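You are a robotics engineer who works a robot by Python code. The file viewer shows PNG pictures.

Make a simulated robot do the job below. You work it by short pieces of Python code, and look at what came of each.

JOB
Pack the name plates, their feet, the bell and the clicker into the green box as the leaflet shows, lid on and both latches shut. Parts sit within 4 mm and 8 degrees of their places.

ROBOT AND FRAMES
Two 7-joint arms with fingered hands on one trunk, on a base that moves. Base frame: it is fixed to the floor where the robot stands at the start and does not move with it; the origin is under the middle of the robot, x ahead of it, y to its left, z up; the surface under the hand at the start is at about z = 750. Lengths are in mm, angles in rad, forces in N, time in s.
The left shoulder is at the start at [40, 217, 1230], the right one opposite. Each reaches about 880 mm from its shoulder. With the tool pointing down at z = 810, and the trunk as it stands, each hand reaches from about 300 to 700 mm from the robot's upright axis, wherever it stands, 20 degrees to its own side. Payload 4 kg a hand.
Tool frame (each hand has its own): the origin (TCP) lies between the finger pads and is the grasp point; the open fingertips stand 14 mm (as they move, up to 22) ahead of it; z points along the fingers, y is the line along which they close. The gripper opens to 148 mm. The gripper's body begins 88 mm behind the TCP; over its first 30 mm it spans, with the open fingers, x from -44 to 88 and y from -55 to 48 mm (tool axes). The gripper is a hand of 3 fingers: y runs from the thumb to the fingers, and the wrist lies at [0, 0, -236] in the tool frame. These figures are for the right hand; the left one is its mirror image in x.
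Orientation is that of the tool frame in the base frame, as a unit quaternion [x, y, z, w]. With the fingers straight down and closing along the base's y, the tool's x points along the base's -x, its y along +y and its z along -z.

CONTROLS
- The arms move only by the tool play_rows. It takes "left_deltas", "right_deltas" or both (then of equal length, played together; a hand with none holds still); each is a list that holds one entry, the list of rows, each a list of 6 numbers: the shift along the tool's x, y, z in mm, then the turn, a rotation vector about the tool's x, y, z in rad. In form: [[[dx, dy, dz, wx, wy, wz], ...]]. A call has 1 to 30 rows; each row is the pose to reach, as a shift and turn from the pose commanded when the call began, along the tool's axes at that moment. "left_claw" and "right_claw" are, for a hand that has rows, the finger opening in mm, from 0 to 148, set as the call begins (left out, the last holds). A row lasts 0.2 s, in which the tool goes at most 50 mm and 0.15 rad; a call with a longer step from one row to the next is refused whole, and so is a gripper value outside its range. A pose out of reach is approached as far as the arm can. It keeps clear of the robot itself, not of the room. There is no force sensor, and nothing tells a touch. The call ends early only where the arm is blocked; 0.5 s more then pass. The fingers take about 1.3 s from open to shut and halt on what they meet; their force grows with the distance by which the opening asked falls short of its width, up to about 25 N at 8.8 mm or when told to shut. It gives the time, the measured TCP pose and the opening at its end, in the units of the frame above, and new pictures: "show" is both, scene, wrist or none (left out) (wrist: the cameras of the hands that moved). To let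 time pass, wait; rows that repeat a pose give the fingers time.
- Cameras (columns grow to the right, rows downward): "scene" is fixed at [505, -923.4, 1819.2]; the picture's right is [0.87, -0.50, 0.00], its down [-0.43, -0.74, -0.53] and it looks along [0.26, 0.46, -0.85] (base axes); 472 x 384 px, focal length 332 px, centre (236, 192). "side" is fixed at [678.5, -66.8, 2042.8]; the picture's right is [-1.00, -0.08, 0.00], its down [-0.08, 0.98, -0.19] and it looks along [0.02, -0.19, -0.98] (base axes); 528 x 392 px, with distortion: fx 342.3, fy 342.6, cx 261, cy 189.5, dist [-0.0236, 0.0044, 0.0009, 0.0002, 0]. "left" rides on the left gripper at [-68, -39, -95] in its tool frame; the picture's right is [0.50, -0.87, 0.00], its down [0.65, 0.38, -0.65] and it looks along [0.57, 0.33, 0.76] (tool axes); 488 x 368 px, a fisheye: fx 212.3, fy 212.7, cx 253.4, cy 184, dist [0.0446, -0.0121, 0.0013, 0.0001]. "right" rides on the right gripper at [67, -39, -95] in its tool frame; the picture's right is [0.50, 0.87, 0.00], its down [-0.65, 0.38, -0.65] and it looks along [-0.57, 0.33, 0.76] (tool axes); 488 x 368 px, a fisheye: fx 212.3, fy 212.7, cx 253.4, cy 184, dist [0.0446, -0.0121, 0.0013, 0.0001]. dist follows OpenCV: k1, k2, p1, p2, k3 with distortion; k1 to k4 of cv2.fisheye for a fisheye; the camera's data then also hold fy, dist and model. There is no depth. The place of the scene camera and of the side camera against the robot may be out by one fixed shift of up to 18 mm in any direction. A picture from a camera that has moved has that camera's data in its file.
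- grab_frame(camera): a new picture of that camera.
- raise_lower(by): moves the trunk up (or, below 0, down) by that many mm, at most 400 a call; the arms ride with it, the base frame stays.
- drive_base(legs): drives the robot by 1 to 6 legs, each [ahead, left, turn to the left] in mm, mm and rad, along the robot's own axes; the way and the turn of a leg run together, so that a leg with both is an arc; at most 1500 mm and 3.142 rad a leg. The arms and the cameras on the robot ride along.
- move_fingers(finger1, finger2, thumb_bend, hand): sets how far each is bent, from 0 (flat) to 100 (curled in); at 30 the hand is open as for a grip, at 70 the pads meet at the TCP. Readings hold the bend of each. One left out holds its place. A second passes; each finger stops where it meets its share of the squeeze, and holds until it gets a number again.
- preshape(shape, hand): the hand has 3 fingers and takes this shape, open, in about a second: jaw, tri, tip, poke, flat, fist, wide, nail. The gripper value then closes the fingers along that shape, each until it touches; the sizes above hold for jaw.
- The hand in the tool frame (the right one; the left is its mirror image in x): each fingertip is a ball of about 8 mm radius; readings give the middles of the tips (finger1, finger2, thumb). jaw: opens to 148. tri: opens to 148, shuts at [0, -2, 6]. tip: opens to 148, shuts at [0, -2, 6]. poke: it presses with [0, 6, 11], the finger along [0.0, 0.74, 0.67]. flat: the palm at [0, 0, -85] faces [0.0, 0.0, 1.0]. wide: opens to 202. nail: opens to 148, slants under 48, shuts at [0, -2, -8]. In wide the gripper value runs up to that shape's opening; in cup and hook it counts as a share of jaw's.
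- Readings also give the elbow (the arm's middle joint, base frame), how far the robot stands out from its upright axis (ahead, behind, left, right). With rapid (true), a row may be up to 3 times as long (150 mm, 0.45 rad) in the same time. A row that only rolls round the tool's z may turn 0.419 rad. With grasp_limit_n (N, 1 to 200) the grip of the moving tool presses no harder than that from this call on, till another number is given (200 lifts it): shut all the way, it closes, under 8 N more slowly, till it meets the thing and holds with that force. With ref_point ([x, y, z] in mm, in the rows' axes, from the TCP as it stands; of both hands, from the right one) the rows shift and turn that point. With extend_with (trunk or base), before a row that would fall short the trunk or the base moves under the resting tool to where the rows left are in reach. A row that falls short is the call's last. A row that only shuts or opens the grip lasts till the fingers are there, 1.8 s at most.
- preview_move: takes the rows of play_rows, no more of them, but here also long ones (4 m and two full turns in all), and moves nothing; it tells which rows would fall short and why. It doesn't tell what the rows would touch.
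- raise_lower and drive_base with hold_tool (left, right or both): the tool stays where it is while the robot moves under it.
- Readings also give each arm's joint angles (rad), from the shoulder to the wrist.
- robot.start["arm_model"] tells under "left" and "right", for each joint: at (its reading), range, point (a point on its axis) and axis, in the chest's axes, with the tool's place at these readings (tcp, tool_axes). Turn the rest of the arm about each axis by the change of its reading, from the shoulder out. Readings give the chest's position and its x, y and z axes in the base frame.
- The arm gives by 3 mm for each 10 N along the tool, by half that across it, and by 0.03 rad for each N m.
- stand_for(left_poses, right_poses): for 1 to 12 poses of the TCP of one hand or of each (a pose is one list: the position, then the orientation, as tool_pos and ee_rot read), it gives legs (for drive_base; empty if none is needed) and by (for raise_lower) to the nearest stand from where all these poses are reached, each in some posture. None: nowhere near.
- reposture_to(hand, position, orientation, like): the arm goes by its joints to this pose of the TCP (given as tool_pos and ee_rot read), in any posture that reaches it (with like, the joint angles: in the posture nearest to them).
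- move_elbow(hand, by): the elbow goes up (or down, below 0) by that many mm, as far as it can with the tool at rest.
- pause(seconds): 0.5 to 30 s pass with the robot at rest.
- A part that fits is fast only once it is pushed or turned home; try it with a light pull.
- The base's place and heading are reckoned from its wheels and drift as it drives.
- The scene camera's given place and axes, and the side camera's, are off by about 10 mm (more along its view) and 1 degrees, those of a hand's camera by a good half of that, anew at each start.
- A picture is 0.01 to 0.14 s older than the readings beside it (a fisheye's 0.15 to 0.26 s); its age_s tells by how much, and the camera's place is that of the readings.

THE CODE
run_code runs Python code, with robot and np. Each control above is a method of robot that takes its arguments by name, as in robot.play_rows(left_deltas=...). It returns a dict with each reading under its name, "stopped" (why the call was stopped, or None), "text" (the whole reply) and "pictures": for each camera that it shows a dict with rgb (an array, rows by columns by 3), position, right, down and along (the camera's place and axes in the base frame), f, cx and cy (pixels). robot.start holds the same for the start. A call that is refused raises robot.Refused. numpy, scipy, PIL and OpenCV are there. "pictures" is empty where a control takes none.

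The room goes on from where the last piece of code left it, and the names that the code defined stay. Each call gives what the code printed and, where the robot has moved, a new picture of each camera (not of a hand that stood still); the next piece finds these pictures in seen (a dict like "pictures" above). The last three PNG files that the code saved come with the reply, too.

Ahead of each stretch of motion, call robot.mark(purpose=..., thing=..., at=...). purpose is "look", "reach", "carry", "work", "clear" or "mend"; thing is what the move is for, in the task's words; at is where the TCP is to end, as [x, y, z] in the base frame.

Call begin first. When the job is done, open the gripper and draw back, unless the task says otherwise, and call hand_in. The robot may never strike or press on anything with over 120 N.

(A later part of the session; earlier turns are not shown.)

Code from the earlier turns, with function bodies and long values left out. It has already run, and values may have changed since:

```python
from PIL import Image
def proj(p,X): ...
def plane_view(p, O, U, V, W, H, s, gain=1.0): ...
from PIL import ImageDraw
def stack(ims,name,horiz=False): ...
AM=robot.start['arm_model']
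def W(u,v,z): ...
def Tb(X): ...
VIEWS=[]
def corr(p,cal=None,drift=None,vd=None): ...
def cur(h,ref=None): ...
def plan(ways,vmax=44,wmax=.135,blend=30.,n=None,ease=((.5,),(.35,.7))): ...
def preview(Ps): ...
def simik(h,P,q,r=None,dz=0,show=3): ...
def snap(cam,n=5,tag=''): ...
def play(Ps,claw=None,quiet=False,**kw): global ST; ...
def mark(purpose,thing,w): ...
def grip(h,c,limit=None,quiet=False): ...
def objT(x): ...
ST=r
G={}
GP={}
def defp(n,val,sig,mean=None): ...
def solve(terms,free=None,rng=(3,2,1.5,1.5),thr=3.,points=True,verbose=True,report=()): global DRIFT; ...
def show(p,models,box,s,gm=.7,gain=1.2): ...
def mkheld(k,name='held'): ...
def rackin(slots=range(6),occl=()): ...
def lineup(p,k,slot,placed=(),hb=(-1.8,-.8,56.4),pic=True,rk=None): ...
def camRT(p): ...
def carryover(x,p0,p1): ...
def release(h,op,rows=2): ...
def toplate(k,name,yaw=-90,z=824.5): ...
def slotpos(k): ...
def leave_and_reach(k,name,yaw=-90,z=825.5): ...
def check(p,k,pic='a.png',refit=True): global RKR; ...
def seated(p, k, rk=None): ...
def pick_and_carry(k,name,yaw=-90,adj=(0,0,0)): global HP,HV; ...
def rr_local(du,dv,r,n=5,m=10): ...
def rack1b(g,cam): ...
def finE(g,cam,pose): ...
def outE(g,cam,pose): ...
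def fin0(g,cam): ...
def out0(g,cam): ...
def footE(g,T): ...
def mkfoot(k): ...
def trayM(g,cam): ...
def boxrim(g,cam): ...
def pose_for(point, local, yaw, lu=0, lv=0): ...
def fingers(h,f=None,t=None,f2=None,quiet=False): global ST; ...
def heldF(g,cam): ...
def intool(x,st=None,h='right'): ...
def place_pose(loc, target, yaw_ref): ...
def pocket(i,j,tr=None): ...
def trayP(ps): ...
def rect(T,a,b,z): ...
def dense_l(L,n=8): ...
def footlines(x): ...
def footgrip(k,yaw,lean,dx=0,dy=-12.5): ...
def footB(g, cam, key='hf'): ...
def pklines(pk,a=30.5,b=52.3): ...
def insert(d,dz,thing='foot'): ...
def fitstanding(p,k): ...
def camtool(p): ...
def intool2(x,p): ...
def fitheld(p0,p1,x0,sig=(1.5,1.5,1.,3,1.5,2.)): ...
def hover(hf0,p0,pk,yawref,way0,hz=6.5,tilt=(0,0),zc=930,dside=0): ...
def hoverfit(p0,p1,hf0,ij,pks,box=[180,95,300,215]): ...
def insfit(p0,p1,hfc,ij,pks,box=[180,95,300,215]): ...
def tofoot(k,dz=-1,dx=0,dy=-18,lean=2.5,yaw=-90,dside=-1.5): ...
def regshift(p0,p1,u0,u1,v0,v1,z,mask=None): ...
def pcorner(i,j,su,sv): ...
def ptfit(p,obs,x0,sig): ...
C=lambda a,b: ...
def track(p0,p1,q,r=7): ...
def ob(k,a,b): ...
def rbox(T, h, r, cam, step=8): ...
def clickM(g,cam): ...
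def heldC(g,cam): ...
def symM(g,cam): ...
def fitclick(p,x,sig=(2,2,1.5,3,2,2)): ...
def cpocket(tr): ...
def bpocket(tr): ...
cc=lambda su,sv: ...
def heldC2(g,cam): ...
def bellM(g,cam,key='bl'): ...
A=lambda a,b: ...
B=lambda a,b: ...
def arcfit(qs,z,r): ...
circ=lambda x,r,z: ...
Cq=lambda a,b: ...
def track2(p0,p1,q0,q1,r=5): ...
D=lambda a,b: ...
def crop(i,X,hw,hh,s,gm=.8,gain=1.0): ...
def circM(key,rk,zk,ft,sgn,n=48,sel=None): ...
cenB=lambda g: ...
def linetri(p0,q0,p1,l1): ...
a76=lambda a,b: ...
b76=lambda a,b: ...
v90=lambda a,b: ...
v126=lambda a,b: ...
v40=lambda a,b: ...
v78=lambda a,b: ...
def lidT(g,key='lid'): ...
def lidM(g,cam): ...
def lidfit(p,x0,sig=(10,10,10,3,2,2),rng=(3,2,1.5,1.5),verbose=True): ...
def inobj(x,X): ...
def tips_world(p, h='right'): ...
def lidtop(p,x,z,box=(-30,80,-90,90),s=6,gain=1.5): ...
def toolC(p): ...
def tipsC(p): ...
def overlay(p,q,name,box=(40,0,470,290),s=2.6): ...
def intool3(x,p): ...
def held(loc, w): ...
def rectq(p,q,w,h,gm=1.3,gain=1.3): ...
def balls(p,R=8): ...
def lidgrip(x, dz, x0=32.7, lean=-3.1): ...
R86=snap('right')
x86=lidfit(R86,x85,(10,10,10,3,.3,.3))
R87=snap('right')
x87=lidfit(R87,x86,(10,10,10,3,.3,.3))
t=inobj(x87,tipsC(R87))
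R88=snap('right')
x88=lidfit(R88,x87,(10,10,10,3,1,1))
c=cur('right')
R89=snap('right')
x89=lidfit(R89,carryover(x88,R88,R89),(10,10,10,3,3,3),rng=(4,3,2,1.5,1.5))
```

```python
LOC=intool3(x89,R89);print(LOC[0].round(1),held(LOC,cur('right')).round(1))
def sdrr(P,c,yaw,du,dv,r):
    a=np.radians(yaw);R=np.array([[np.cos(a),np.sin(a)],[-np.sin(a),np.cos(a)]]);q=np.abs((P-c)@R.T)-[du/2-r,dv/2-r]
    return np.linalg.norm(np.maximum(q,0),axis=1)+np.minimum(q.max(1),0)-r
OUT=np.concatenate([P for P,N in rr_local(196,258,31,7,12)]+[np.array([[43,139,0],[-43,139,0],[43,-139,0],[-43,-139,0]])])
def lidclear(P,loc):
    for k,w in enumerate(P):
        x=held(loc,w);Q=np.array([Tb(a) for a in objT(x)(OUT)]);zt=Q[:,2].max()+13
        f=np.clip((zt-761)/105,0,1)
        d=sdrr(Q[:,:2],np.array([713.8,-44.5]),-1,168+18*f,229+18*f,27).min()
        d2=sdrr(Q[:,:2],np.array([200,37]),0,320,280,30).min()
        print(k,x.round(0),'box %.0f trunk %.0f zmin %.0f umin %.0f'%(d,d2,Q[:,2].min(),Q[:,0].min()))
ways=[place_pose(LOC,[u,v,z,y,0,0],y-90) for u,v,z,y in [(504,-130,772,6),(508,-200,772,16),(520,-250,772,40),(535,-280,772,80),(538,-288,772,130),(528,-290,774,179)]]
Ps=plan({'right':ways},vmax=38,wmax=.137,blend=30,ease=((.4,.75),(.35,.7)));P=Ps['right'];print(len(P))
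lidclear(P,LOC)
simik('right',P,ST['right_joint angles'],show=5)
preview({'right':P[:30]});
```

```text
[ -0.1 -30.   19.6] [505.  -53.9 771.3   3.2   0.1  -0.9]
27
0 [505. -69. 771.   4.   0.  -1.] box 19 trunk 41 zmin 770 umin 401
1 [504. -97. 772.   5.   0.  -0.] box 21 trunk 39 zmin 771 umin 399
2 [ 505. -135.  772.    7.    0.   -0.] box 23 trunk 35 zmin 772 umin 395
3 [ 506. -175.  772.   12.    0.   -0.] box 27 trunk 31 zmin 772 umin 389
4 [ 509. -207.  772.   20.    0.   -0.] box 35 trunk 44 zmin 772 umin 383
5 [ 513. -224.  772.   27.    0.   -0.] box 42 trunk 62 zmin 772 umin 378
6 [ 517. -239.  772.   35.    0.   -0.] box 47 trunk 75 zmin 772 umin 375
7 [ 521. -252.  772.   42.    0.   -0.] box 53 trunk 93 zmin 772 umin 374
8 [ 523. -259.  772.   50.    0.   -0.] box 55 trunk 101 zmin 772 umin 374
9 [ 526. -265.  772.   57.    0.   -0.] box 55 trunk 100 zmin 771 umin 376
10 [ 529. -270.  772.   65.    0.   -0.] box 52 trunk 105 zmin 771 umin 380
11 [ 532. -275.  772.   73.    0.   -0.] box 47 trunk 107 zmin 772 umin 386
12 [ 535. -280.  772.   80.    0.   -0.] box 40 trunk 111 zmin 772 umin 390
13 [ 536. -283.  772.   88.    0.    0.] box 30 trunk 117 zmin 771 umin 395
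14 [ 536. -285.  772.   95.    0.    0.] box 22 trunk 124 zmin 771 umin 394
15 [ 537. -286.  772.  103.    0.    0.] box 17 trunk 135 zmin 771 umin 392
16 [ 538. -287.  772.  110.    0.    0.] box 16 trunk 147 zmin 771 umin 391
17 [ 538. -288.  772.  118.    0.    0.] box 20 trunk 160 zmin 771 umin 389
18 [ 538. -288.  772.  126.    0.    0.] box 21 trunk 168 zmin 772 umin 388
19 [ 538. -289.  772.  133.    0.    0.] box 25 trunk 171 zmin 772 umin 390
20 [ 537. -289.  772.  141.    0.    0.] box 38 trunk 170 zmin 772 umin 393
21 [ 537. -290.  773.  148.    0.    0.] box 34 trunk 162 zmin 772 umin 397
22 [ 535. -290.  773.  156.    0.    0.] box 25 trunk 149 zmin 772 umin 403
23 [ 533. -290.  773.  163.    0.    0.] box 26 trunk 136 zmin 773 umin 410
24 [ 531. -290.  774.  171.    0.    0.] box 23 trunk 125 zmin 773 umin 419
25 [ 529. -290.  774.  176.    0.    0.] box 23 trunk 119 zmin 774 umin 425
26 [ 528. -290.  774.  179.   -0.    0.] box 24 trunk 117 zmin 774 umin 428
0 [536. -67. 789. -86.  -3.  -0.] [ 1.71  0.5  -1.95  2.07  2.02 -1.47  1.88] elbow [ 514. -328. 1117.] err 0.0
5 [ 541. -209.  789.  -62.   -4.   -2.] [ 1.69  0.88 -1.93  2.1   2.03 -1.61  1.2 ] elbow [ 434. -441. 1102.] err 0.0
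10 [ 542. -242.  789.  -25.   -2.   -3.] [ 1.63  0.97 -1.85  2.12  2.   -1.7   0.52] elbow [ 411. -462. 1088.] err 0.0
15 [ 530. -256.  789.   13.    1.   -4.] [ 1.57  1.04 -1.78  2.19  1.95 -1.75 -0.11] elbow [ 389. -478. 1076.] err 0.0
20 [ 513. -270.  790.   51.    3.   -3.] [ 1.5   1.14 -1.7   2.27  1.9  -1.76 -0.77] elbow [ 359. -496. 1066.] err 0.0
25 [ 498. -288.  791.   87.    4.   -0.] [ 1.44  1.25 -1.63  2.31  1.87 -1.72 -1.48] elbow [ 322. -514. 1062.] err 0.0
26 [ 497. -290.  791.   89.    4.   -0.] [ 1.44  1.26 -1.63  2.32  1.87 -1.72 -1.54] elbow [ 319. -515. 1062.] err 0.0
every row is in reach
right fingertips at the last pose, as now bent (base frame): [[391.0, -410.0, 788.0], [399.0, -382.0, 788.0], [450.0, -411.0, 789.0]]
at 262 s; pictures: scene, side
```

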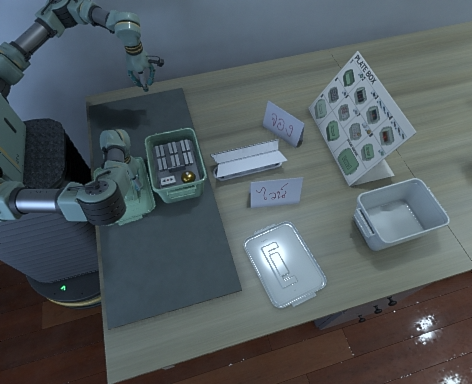

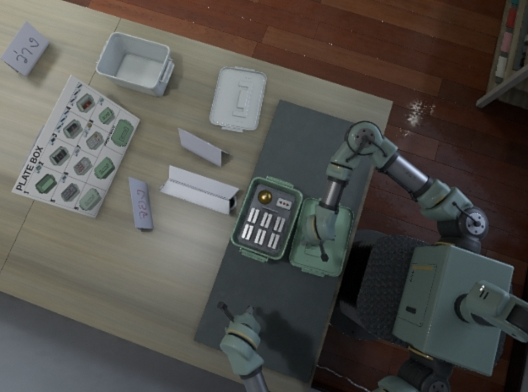

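```python
mark('carry','lid',P[-1])
play(Ps)
R90=snap('right');x90=lidfit(R90,carryover(x89,R89,R90),(10,10,10,3,3,3),rng=(6,4,3,2,1.5,1.5))
print(inobj(x90,tipsC(R90)).round(1),intool3(x90,R90)[0].round(1))
overlay(R89,R90,'b.png');show(R90,[lidM],[40,0,470,290],2.6,.8,1.2).save('a.png')
```

```text
right at [ 497.  -289.5  792.2   89.2    4.    -0.4] cmd-err [ 0.3  0.2  0.8 -0.2 -0.2 -0.1] open 53.0 bend [65.0, 64.0, 53.0] 
   tips [[12.2, 18.2, 2.2], [-13.7, 18.3, 0.4], [-0.2, -39.6, 6.2]] q [ 1.41  1.25 -1.61  2.33  1.86 -1.73 -1.51] elbow [ 321. -516. 1061.]
t 268.4 stopped None chest z 1086.6
res 171/lidM:56:0.11
lid [ 527.12 -289.43  774.57  179.09   -0.09   -0.07] +- [0.3  0.22 0.08 0.08 0.08 0.2 ]
[[ 48.2  12.5  14. ]
 [ 48.4 -13.4  15.7]
 [ -9.7  -0.   13.9]] [ -0.3 -28.9  19.4]
at 268 s; pictures: scene, right, side, b.png, a.png
```

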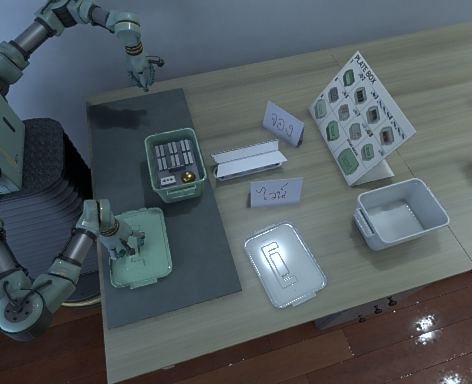

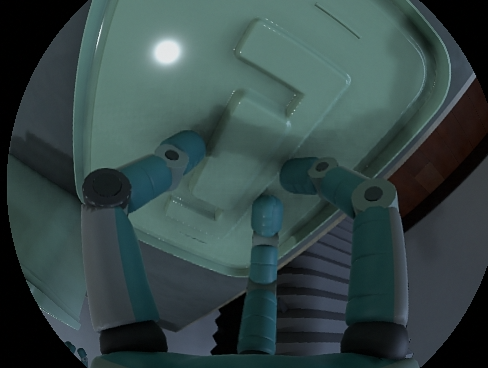

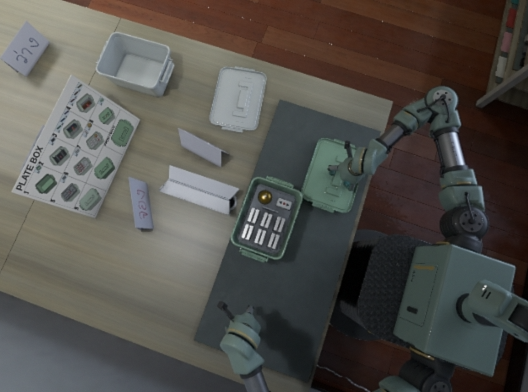

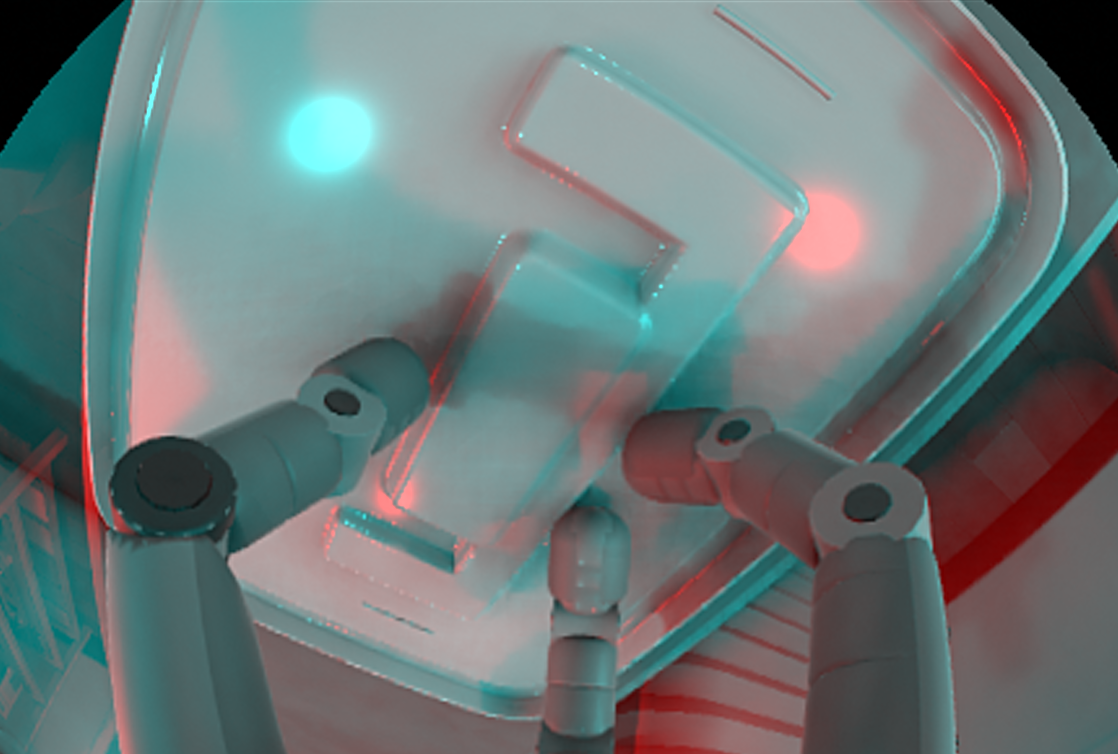

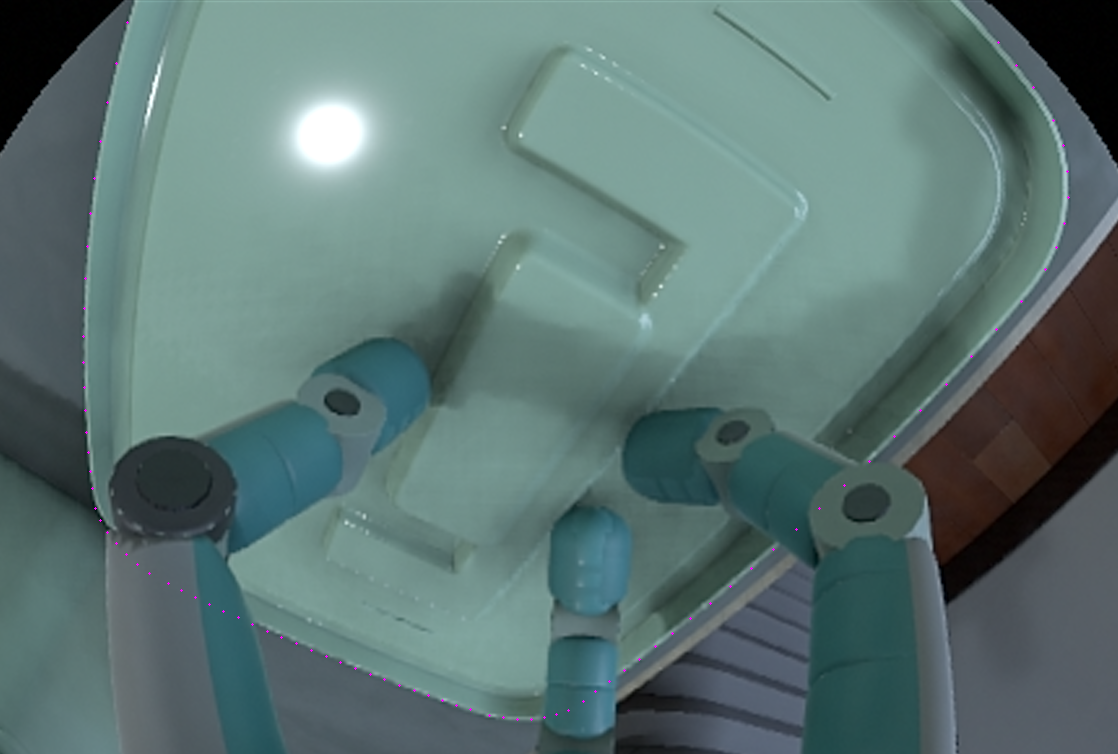

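```python
def seeing(X,cam=None,maxd=330):
    out=[]
    for p in VIEWS:
        if p['cam'] in('left','right') and np.linalg.norm(p['position'])>300:
            c=corr(p);q=proj(c,W(*X));d=np.linalg.norm(W(*X)-c['position'])
            if 5<q[0]<483 and 5<q[1]<363 and np.hypot(q[0]-253,q[1]-184)<240 and d<maxd and (W(*X)-c['position'])@c['along']>0: out.append((p['id'],p['cam'][0],Tb(c['position']).round().tolist(),q.round().tolist(),round(d)))
    return out
for a in seeing((714,92,860)): print(a)
print()
for a in seeing((712,-182,860)): print(a)
```

```text
(8, 'l', [658.0, -25.0, 1072.0], [126.0, 58.0], 249)
(19, 'l', [780.0, 0.0, 992.0], [197.0, 175.0], 174)
(23, 'l', [778.0, -4.0, 918.0], [178.0, 239.0], 129)
(24, 'l', [776.0, 2.0, 1020.0], [205.0, 151.0], 194)
(58, 'r', [705.0, -114.0, 992.0], [151.0, 224.0], 245)
(59, 'r', [702.0, -115.0, 941.0], [132.0, 264.0], 222)
(60, 'r', [702.0, -113.0, 926.0], [127.0, 278.0], 216)
(61, 'r', [702.0, -114.0, 966.0], [140.0, 243.0], 232)
(64, 'r', [722.0, -115.0, 992.0], [168.0, 230.0], 246)
(65, 'r', [721.0, -115.0, 939.0], [151.0, 273.0], 222)
(66, 'r', [719.0, -115.0, 927.0], [146.0, 284.0], 218)
(67, 'r', [718.0, -115.0, 966.0], [155.0, 249.0], 233)
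(70, 'r', [741.0, -114.0, 991.0], [182.0, 236.0], 246)
(71, 'r', [737.0, -115.0, 941.0], [170.0, 278.0], 224)
(72, 'r', [738.0, -114.0, 928.0], [168.0, 290.0], 218)
(73, 'r', [740.0, -115.0, 1019.0], [188.0, 219.0], 262)
(81, 'l', [777.0, -106.0, 989.0], [124.0, 217.0], 244)
(84, 'l', [779.0, -106.0, 957.0], [113.0, 242.0], 230)
(85, 'l', [779.0, -104.0, 1020.0], [137.0, 197.0], 261)
(94, 'r', [709.0, -45.0, 963.0], [151.0, 207.0], 171)
(95, 'r', [706.0, -48.0, 954.0], [145.0, 217.0], 169)
(96, 'r', [706.0, -47.0, 953.0], [144.0, 219.0], 167)
(100, 'r', [698.0, -107.0, 960.0], [130.0, 242.0], 223)
(101, 'r', [700.0, -108.0, 955.0], [128.0, 247.0], 221)
(102, 'r', [699.0, -107.0, 953.0], [128.0, 249.0], 220)
(103, 'r', [700.0, -107.0, 953.0], [128.0, 249.0], 220)
(112, 'r', [730.0, 93.0, 961.0], [211.0, 10.0], 102)
(113, 'r', [730.0, 92.0, 952.0], [207.0, 8.0], 94)
(114, 'r', [731.0, 94.0, 951.0], [202.0, 8.0], 93)
(126, 'r', [693.0, 94.0, 966.0], [301.0, 62.0], 108)
(127, 'r', [693.0, 94.0, 966.0], [301.0, 62.0], 108)
(130, 'r', [701.0, 96.0, 964.0], [284.0, 56.0], 105)
(131, 'r', [701.0, 97.0, 957.0], [285.0, 59.0], 98)
(132, 'r', [701.0, 97.0, 956.0], [285.0, 59.0], 97)
(160, 'r', [487.0, 24.0, 1018.0], [454.0, 128.0], 285)
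(165, 'r', [487.0, 24.0, 1018.0], [454.0, 128.0], 285)

(27, 'r', [608.0, -245.0, 1039.0], [394.0, 43.0], 217)
(40, 'r', [689.0, 30.0, 993.0], [178.0, 237.0], 251)
(41, 'r', [683.0, 26.0, 940.0], [174.0, 280.0], 225)
(42, 'r', [686.0, 26.0, 920.0], [168.0, 298.0], 218)
(45, 'r', [708.0, 25.0, 992.0], [164.0, 230.0], 246)
(46, 'r', [705.0, 25.0, 937.0], [150.0, 274.0], 221)
(47, 'r', [706.0, 26.0, 927.0], [147.0, 283.0], 219)
(48, 'r', [706.0, 26.0, 928.0], [147.0, 283.0], 219)
(49, 'r', [705.0, 26.0, 966.0], [158.0, 250.0], 233)
(52, 'r', [728.0, 27.0, 994.0], [146.0, 223.0], 249)
(53, 'r', [725.0, 21.0, 941.0], [132.0, 262.0], 219)
(54, 'r', [727.0, 21.0, 930.0], [127.0, 272.0], 215)
(55, 'r', [725.0, 20.0, 969.0], [141.0, 238.0], 230)
(56, 'r', [616.0, -394.0, 965.0], [72.0, 217.0], 255)
(57, 'r', [616.0, -393.0, 920.0], [51.0, 251.0], 239)
(62, 'r', [815.0, -387.0, 920.0], [242.0, 313.0], 238)
(63, 'r', [815.0, -387.0, 919.0], [242.0, 313.0], 237)
(78, 'r', [601.0, -391.0, 943.0], [50.0, 226.0], 251)
(81, 'l', [777.0, -106.0, 989.0], [401.0, 76.0], 164)
(84, 'l', [779.0, -106.0, 957.0], [432.0, 96.0], 140)
(85, 'l', [779.0, -104.0, 1020.0], [383.0, 68.0], 190)
(97, 'r', [679.0, -385.0, 875.0], [89.0, 324.0], 206)
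(99, 'r', [680.0, -382.0, 876.0], [89.0, 324.0], 204)
(106, 'r', [730.0, 32.0, 962.0], [132.0, 246.0], 238)
(107, 'r', [731.0, 35.0, 952.0], [126.0, 254.0], 237)
(108, 'r', [730.0, 34.0, 949.0], [126.0, 256.0], 234)
(109, 'r', [730.0, 35.0, 949.0], [125.0, 257.0], 235)
(112, 'r', [730.0, 93.0, 961.0], [127.0, 268.0], 294)
(113, 'r', [730.0, 92.0, 952.0], [125.0, 275.0], 290)
(114, 'r', [731.0, 94.0, 951.0], [123.0, 275.0], 291)
(118, 'r', [697.0, 42.0, 964.0], [168.0, 262.0], 247)
(119, 'r', [698.0, 41.0, 957.0], [165.0, 267.0], 244)
(120, 'r', [696.0, 40.0, 954.0], [166.0, 269.0], 241)
(121, 'r', [696.0, 40.0, 955.0], [166.0, 269.0], 242)
(126, 'r', [693.0, 94.0, 966.0], [164.0, 277.0], 296)
(127, 'r', [693.0, 94.0, 966.0], [164.0, 277.0], 296)
(130, 'r', [701.0, 96.0, 964.0], [157.0, 277.0], 297)
(131, 'r', [701.0, 97.0, 957.0], [155.0, 281.0], 295)
(132, 'r', [701.0, 97.0, 956.0], [154.0, 281.0], 295)
(136, 'r', [749.0, -88.0, 960.0], [355.0, 172.0], 142)
(137, 'r', [744.0, -88.0, 951.0], [365.0, 177.0], 135)
(138, 'r', [746.0, -88.0, 952.0], [363.0, 177.0], 136)
(143, 'r', [686.0, -59.0, 958.0], [154.0, 202.0], 159)
(144, 'r', [683.0, -60.0, 950.0], [154.0, 213.0], 154)
(147, 'r', [684.0, -60.0, 951.0], [153.0, 211.0], 155)
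(148, 'r', [684.0, -60.0, 951.0], [153.0, 211.0], 155)
(149, 'r', [684.0, -60.0, 951.0], [153.0, 211.0], 155)
(151, 'r', [488.0, 28.0, 916.0], [312.0, 325.0], 312)
(154, 'r', [498.0, 26.0, 878.0], [309.0, 352.0], 299)
(155, 'r', [501.0, 26.0, 877.0], [307.0, 355.0], 297)
(156, 'r', [498.0, 26.0, 874.0], [309.0, 355.0], 299)
(157, 'r', [495.0, 25.0, 877.0], [311.0, 353.0], 300)
(158, 'r', [493.0, 24.0, 886.0], [312.0, 347.0], 302)
(159, 'r', [493.0, 24.0, 886.0], [312.0, 347.0], 302)
(166, 'r', [499.0, 23.0, 884.0], [309.0, 357.0], 297)
(167, 'r', [500.0, 23.0, 880.0], [308.0, 361.0], 296)
(168, 'r', [499.0, 24.0, 878.0], [307.0, 363.0], 297)
(169, 'r', [499.0, 24.0, 879.0], [308.0, 363.0], 297)
(170, 'r', [500.0, 15.0, 887.0], [313.0, 356.0], 291)
at 268 s; pictures: none, as the robot has not moved
```

```python
stack([crop(126,(714,92,860),130,55,4.4,.8,1.2),crop(131,(714,92,860),130,55,4.4,.8,1.2)],'a.png',False)
stack([crop(78,(712,-182,860),55,40,10,.9,1.2),crop(97,(712,-182,860),62,40,9,.9,1.2)],'b.png',False)
stack([crop(165,(714,92,860),34,45,11,.8,1.4),crop(27,(712,-182,860),50,45,11,.9,1.2)],'c.png',True)
```

```text
126 [170, 6, 430, 116] 4.4
131 [155, 4, 415, 114] 4.4
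78 [-4, 185, 105, 265] 10
97 [26, 284, 150, 364] 9
165 [420, 83, 488, 173] 11
27 [344, -1, 444, 88] 11
at 268 s; pictures: a.png, b.png, c.png
```

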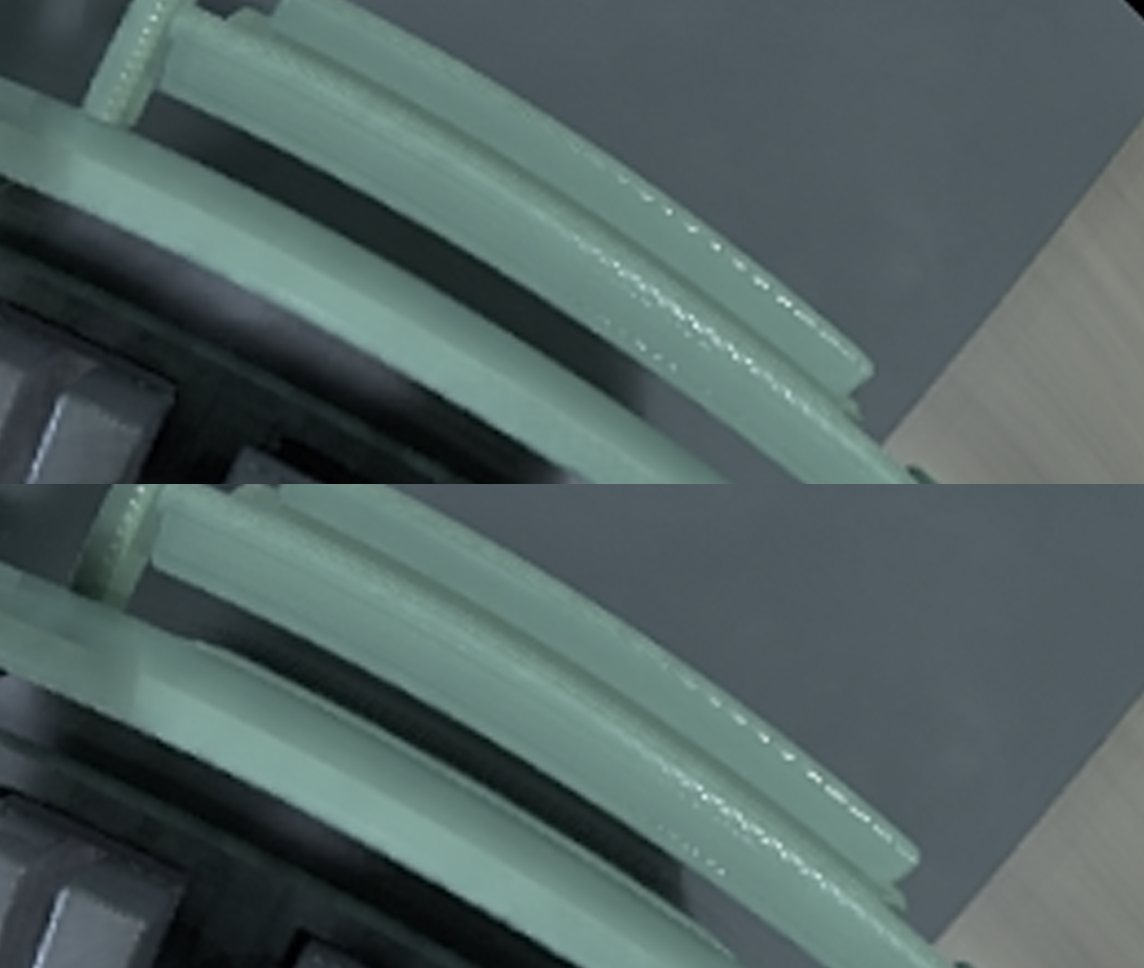

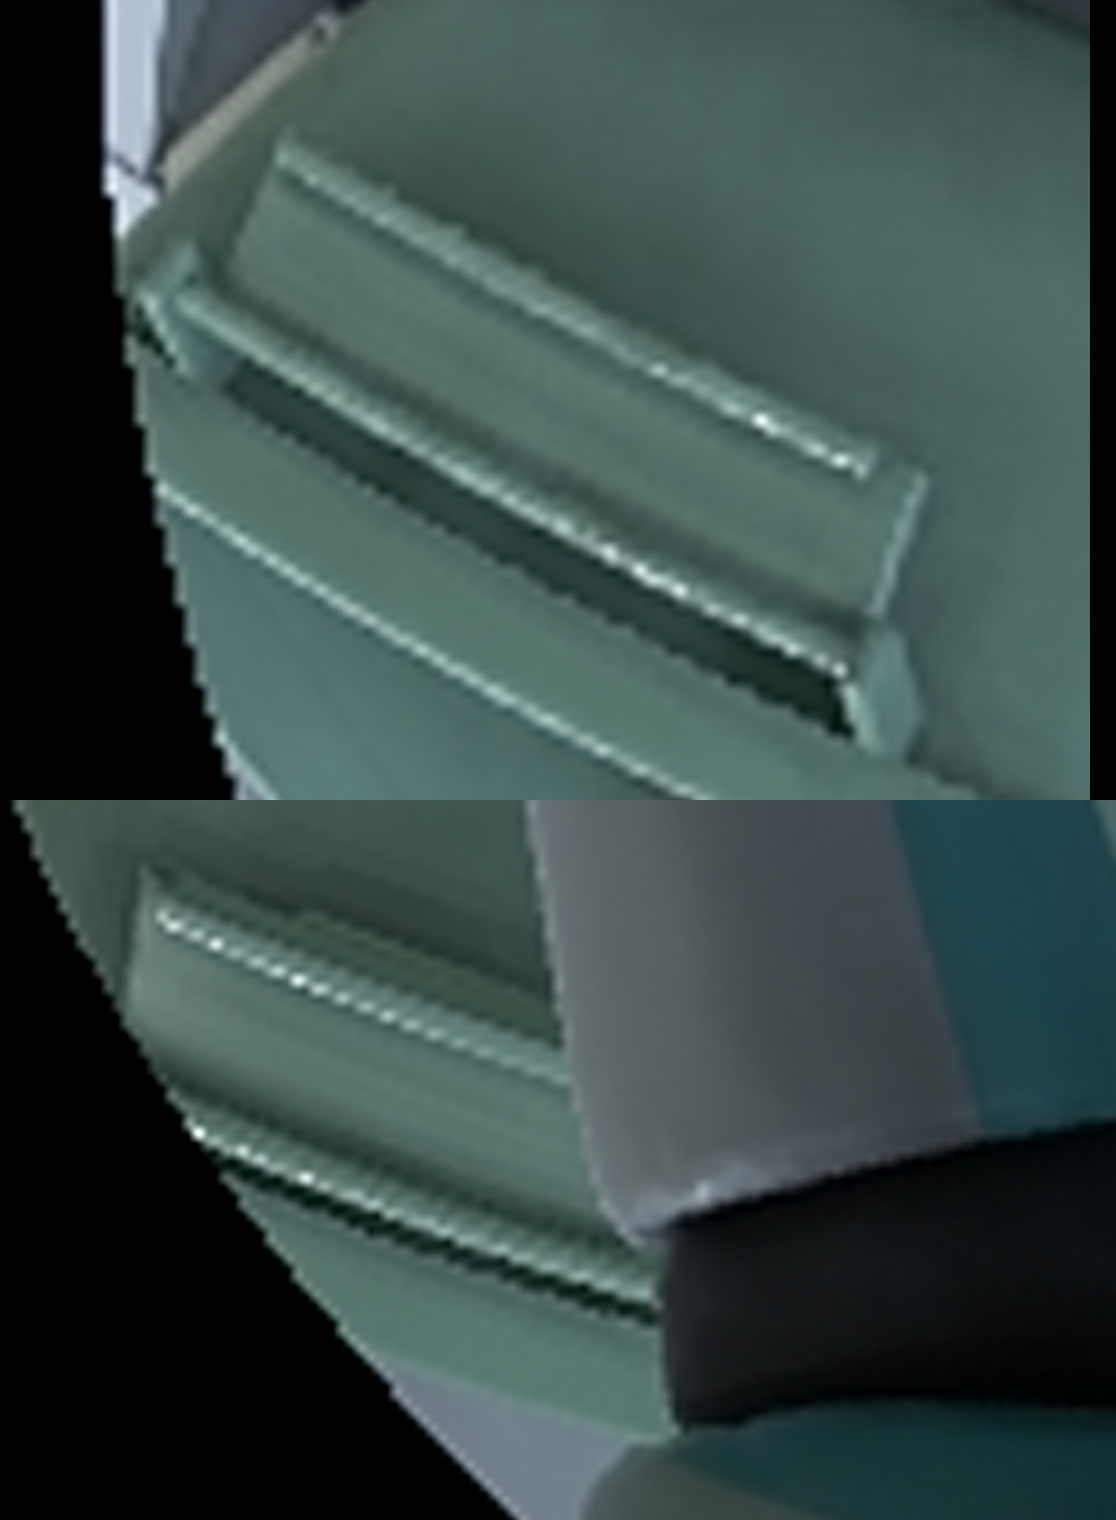

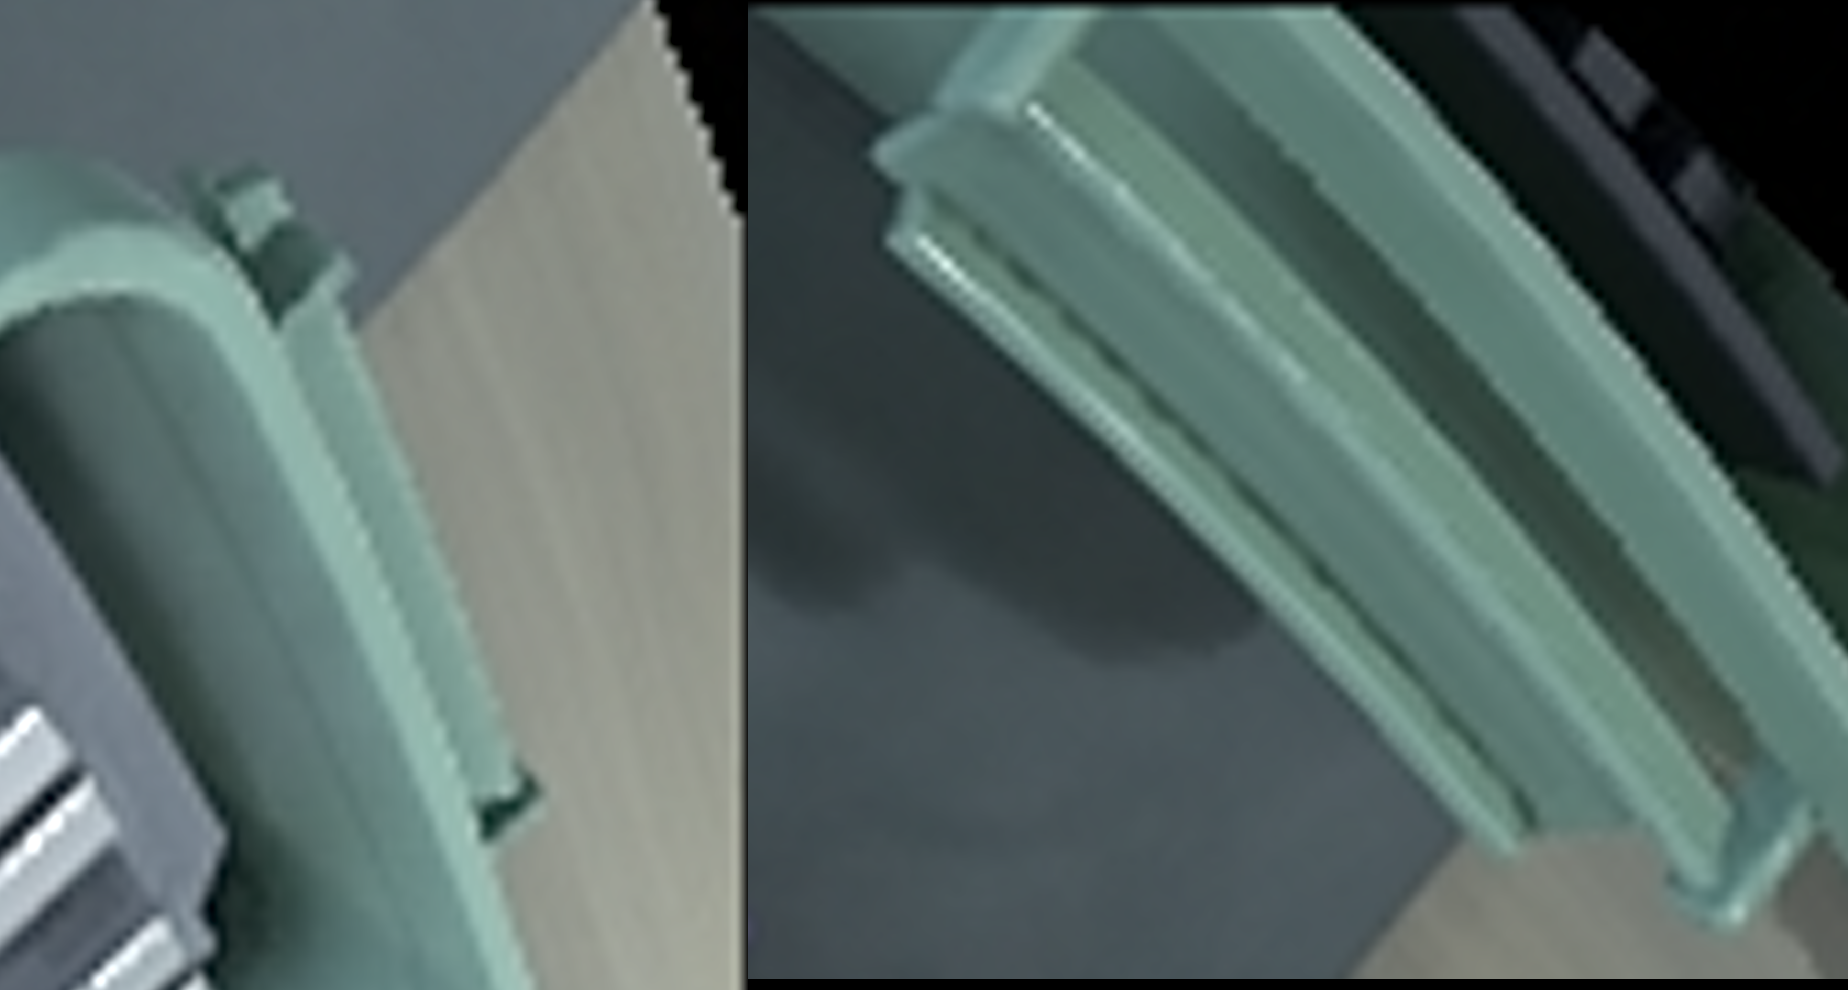

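```python
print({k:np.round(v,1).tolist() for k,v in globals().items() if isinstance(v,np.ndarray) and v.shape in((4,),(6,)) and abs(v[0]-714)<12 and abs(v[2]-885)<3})
print(GP['bdim'],G['bdim'],GP['box'])
BP={}
for i in (19,23,24,27,40,45,52,58,64,70,78,81,84,85,94,100,106,112,118,126,130,136,143,165):
    defp('box',[713,-45,885,-1],[6,6,.3,2])
    try:
        solve([(VIEWS[i],boxrim,['box'])],free=['box'],points=False,thr=6,rng=(5,3,2,1.5),verbose=False);BP[i]=G['box'].copy();print(i,BP[i].round(1))
    except Exception as e: print(i,e)
```

```text
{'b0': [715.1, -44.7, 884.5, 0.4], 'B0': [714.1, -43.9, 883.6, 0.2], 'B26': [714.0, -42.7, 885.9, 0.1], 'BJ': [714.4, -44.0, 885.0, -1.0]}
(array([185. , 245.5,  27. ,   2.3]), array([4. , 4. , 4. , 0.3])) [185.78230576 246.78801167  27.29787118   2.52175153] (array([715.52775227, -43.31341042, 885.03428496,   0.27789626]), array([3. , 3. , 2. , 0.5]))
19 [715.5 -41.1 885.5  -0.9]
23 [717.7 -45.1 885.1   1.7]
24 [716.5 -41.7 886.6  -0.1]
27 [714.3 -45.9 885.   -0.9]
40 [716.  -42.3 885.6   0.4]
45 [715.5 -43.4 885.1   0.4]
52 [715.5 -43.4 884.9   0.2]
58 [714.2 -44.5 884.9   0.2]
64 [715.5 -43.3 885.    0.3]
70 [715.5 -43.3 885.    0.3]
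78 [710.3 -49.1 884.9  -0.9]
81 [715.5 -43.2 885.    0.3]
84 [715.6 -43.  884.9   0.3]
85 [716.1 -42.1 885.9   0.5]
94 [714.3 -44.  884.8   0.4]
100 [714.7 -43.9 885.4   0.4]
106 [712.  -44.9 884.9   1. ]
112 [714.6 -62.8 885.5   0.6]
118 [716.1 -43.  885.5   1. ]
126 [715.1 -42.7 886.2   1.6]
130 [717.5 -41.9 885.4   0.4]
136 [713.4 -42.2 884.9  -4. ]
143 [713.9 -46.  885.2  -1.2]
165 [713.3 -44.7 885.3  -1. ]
at 268 s; pictures: none, as the robot has not moved
```

```python
def endview(p,bx,sg,y=138,z0=-60,z1=12,xr=(-62,62),s=6,gain=1.6,horiz=None):
    # sg=+1 left end, -1 right end; box-local, z=0 at rim top
    T=objT([*bx,0,0]);o=T(np.zeros(3));Ro=T(np.eye(3))-o;c=corr(p);ol=inobj([*bx,0,0],c['position'])
    if horiz is None:
        im=Image.fromarray(plane_view(c,T([xr[0],sg*y,z1]),Ro[0],-Ro[2],xr[1]-xr[0],z1-z0,s,gain));tick=[(a,(z1-a)*s) for a in range(int(z0),int(z1)+1,5)]
    else:
        y0,y1=112,165;im=Image.fromarray(plane_view(c,T([xr[0],sg*y0,horiz]),Ro[0],sg*Ro[1],xr[1]-xr[0],y1-y0,s,gain));tick=[(a,(a-y0)*s) for a in range(115,y1,5)]
    d=ImageDraw.Draw(im)
    for a,Y in tick: d.text((0,Y-5),str(a),fill=(255,255,0));d.line([22,Y,30,Y],fill=(255,255,0));d.line([im.width/2-3,Y,im.width/2+3,Y],fill=(255,0,0))
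    d.text((60,2),'%d cam y %.1f z %.1f'%(p['id'],sg*ol[1],ol[2]),fill=(255,255,0));return im
BA=[715.0,-43.6,885,.3]
a=[endview(VIEWS[i],BA,-1) for i in (97,57,78,56)]
stack([stack(a[:2],'x.png',True) or Image.open('x.png').copy(),stack(a[2:],'x.png',True) or Image.open('x.png').copy()],'a.png',False)
b=[endview(VIEWS[27],BA,-1,horiz=-20),endview(VIEWS[84],BA,-1,horiz=-20),endview(VIEWS[126],[715.3,-42.7,885,.8],1,horiz=-20),endview(VIEWS[131],[715.3,-42.7,885,.8],1,horiz=-20)]
stack([stack(b[:2],'x.png',True) or Image.open('x.png').copy(),stack(b[2:],'x.png',True) or Image.open('x.png').copy()],'b.png',False)
```

```text
at 268 s; pictures: a.png, x.png, b.png
```

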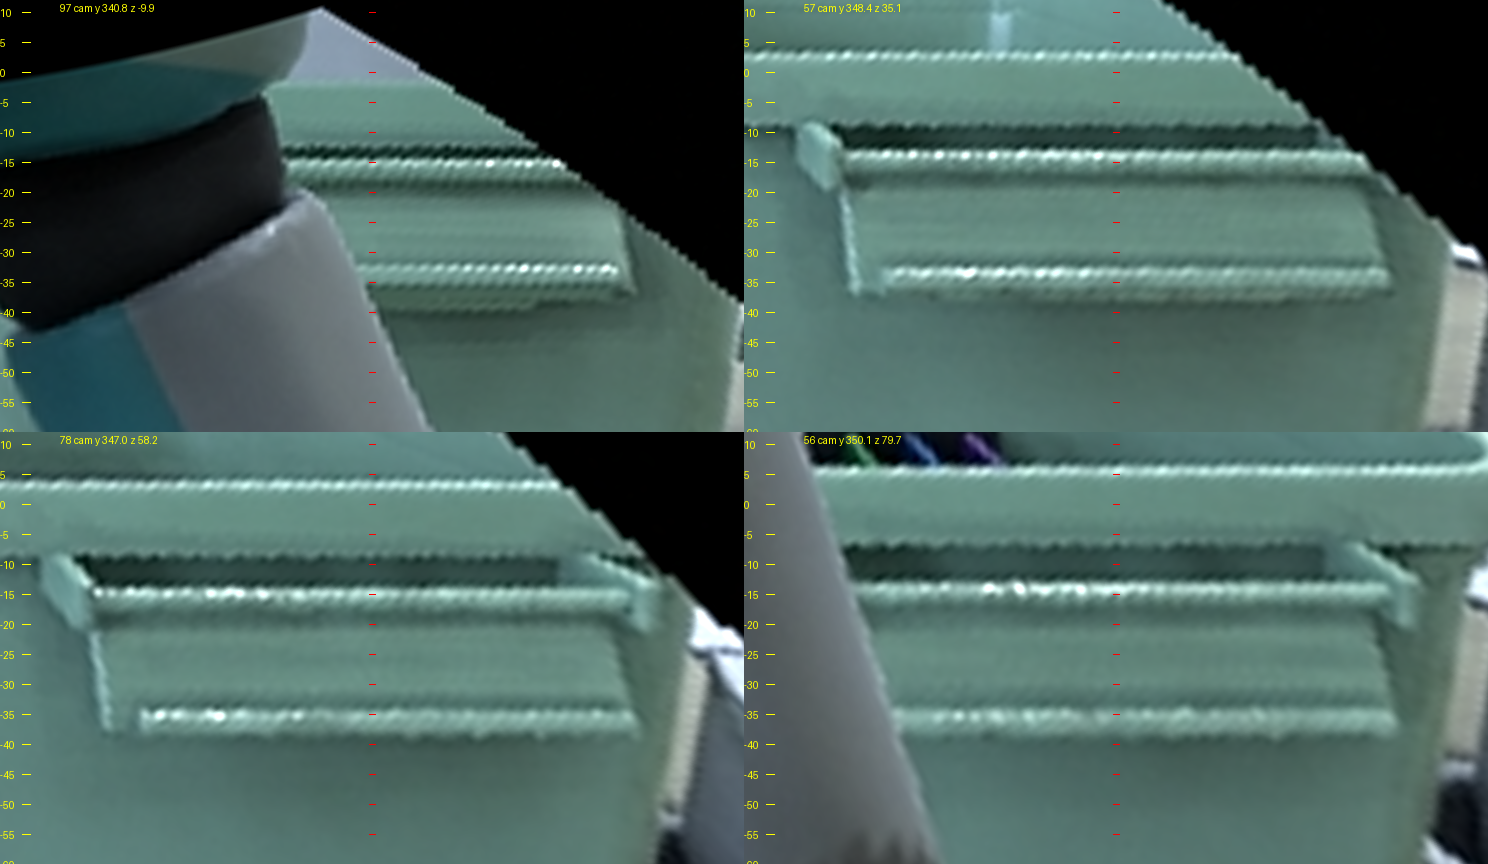

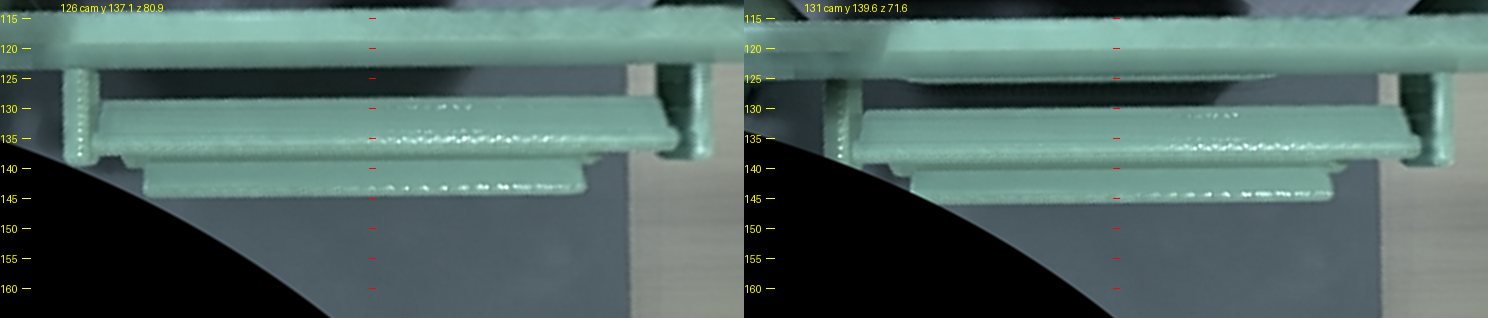

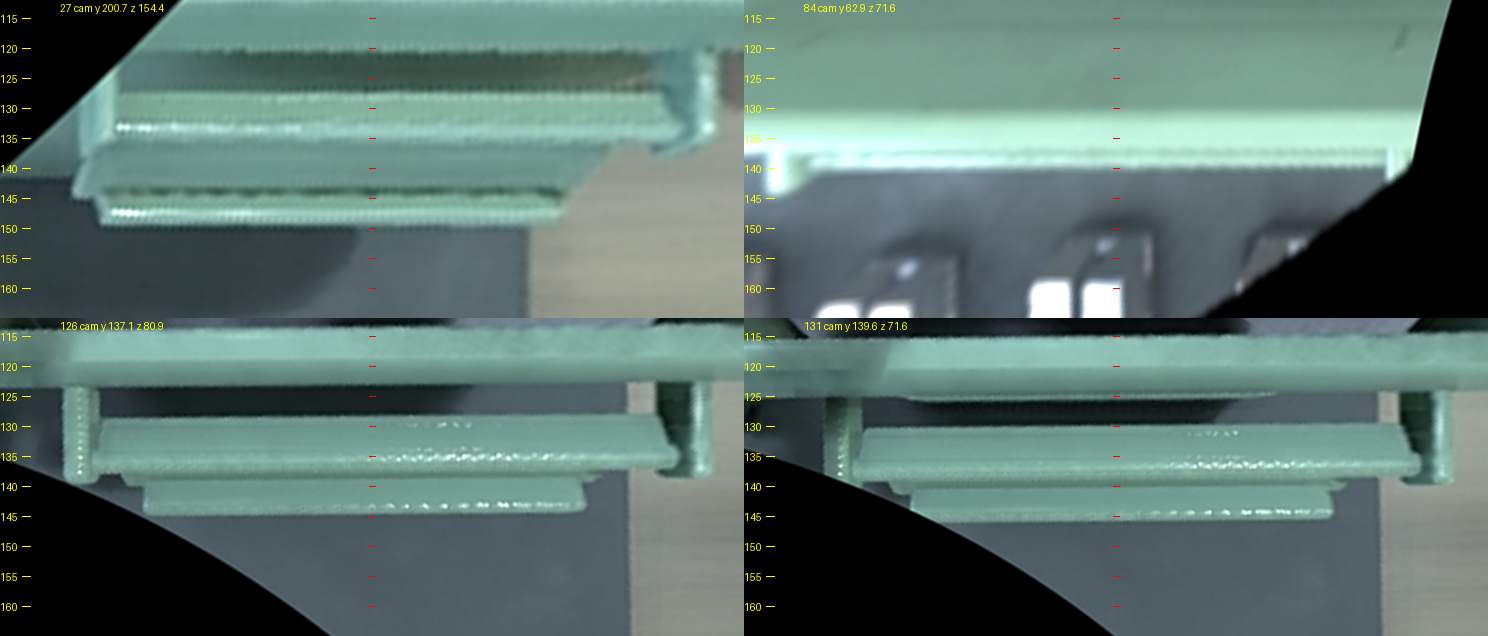

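```python
print(AM['left']['range'],ST['left_joint angles'],cur('left'))
BX=np.array([713.8,-44.5,885,-1.0])
def thumbpose(sg,y,z,lean,r=50,x=0,bx=None,yaw0=None):
    bx=BX if bx is None else bx
    pt=Tb(objT([*bx,0,0])([x,sg*y,z]));yaw=(0 if sg<0 else 180) if yaw0 is None else yaw0
    a=np.radians(bx[3]);lv=-sg*lean
    return pose_for(pt,[0,-r,6],yaw+bx[3],-lv*np.sin(a),lv*np.cos(a))
for y0 in (180,-180):
    w=thumbpose(1,225,-25,55,yaw0=y0);print(w.round(1))
    P=plan({'left':[w]})['left'];print(len(P));q=simik('left',P,ST['left_joint angles'],show=5)
    simik('left',np.array([thumbpose(1,145,-45,55,yaw0=y0),thumbpose(1,160,-16,50,yaw0=y0),thumbpose(1,133,12,35,yaw0=y0)]),q,show=1)
wf=place_pose(intool3(x90,R90),[714,-44.5,896,179,0,0],89)
q=simik('right',plan({'right':[cur('right')+[0,0,130,0,0,0],wf]})['right'],ST['right_joint angles'],show=4)
w=thumbpose(-1,190,-25,55);P=np.linspace(wf,w,14);q=simik('right',P,q,show=4)
simik('right',np.array([thumbpose(-1,145,-45,55),thumbpose(-1,160,-16,50),thumbpose(-1,133,12,35)]),q,show=1)
```

```text
[[-1.15192, 2.96706], [-0.40143, 2.56563], [-2.56563, 2.56563], [0.03491, 2.51327], [-2.86234, 2.86234], [-2.86234, 2.86234], [-3.00197, 3.00197]] [1.833, 0.763, -1.7, 1.628, -2.028, 1.967, -1.349] [670. 290. 935.  -0.   0.   0.]
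[717.3 156.7 904.4 179.   -1.  -55. ]
26
0 [671. 287. 934.   4.  -0.  -1.] [ 1.81  0.75 -1.68  1.6  -2.02  1.96 -1.29] elbow [ 466.  481. 1152.] err 0.0
5 [681. 260. 928.  40.  -0. -12.] [ 1.67  0.76 -1.49  1.55 -1.96  1.9  -0.67] elbow [ 468.  486. 1116.] err 0.0
10 [690. 233. 922.  77.  -0. -24.] [ 1.52  0.76 -1.32  1.5  -1.9   1.83 -0.06] elbow [ 470.  486. 1080.] err 0.0
15 [700. 206. 916. 113.  -1. -35.] [ 1.38  0.74 -1.16  1.44 -1.82  1.75  0.55] elbow [ 470.  481. 1043.] err 0.0
20 [710. 179. 909. 149.  -1. -46.] [ 1.24  0.7  -1.02  1.38 -1.73  1.67  1.14] elbow [ 470.  470. 1007.] err 0.0
25 [717. 157. 904. 179.  -1. -55.] [ 1.15  0.65 -0.92  1.32 -1.65  1.61  1.6 ] elbow [470. 458. 978.] err 0.0
0 [716.  77. 884. 179.  -1. -55.] [ 1.12  0.52 -0.94  1.36 -1.72  1.48  1.76] elbow [488. 415. 958.] err 0.0
1 [716.  88. 911. 179.  -1. -50.] [ 1.21  0.54 -0.98  1.38 -1.76  1.55  1.81] elbow [497. 420. 988.] err 0.0
2 [715.  51. 931. 179.  -1. -35.] [ 1.42  0.41 -1.16  1.36 -1.92  1.68  1.97] elbow [ 528.  376. 1046.] err 0.0
[ 717.3  156.7  904.4 -181.    -1.   -55. ]
26
0 [671. 287. 934.  -4.  -0.  -1.] [ 1.82  0.75 -1.7   1.6  -2.01  1.95 -1.42] elbow [ 466.  481. 1154.] err 0.0
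5 [681. 260. 928. -41.  -0. -12.] [ 1.75  0.77 -1.64  1.55 -1.85  1.79 -2.05] elbow [ 465.  486. 1137.] err 0.0
10 [690. 233. 922. -77.  -0. -24.] [ 1.67  0.78 -1.56  1.5  -1.69  1.65 -2.71] elbow [ 466.  489. 1114.] err 0.0
15 [ 700.  206.  916. -114.   -1.  -35.] [ 1.7   0.9  -1.7   1.54 -1.45  1.3  -3.  ] elbow [ 434.  523. 1114.] err 73.7
20 [ 710.  179.  909. -151.   -1.  -46.] [ 1.47  1.1  -1.5   1.72 -1.48  0.99 -3.  ] elbow [ 378.  567. 1069.] err 172.1
25 [ 717.  157.  904. -181.   -1.  -55.] [ 1.72  1.13 -1.95  1.94 -1.64  0.37 -3.  ] elbow [ 368.  573. 1103.] err 180.2
0 [ 716.   77.  884. -181.   -1.  -55.] [ 1.92  0.38 -2.55  1.36 -2.51 -0.92 -1.73] elbow [ 517.  375. 1181.] err 0.0
1 [ 716.   88.  911. -181.   -1.  -50.] [ 2.01  0.39 -2.56  1.38 -2.64 -0.92 -1.57] elbow [ 508.  377. 1209.] err 0.0
2 [ 715.   51.  931. -181.   -1.  -35.] [ 2.12  0.2  -2.57  1.36 -2.86 -0.91 -1.22] elbow [ 505.  311. 1254.] err 2.9
0 [ 497. -290.  812.   89.    4.   -0.] [ 1.46  1.26 -1.6   2.32  1.93 -1.76 -1.52] elbow [ 318. -515. 1071.] err 0.0
4 [ 535. -239.  920.   89.    4.   -0.] [ 1.76  1.05 -1.56  2.21  2.34 -1.99 -1.31] elbow [ 382. -480. 1127.] err 0.0
8 [ 634. -110.  916.   89.    4.   -0.] [ 1.71  0.6  -1.57  1.82  2.28 -1.95 -1.27] elbow [ 494. -360. 1133.] err 0.0
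11 [684. -44. 913.  89.   4.  -0.] [ 1.69  0.37 -1.56  1.53  2.25 -1.96 -1.33] elbow [ 528. -284. 1129.] err 0.0
0 [684. -44. 913.  89.   4.  -0.] [ 1.69  0.37 -1.56  1.53  2.25 -1.96 -1.33] elbow [ 528. -284. 1129.] err 0.0
4 [692. -95. 911.  61.   3.  17.] [ 1.6   0.62 -1.45  1.57  2.25 -1.72 -1.18] elbow [ 493. -367. 1099.] err 0.0
8 [ 700. -147.  908.   34.    2.   34.] [ 1.49  0.8  -1.39  1.46  2.42 -1.56 -1.09] elbow [ 454. -420. 1072.] err 0.0
12 [ 709. -198.  905.    6.    1.   51.] [ 1.39  0.88 -1.35  1.22  2.75 -1.59 -0.97] elbow [ 432. -440. 1048.] err 0.0
13 [ 711. -211.  904.   -1.    1.   55.] [ 1.32  0.87 -1.26  1.14  2.82 -1.67 -0.89] elbow [ 430. -439. 1034.] err 0.0
0 [ 712. -166.  884.   -1.    1.   55.] [ 1.37  0.84 -1.43  1.23  2.8  -1.45 -0.97] elbow [ 439. -431. 1038.] err 0.0
1 [ 711. -177.  911.   -1.    1.   50.] [ 1.5   0.86 -1.52  1.25  2.79 -1.48 -0.89] elbow [ 440. -434. 1070.] err 0.0
2 [ 712. -140.  931.   -1.    1.   35.] [ 1.82  0.73 -1.9   1.36  2.72 -1.35 -0.75] elbow [ 462. -402. 1151.] err 0.0
at 268 s; pictures: none, as the robot has not moved
```

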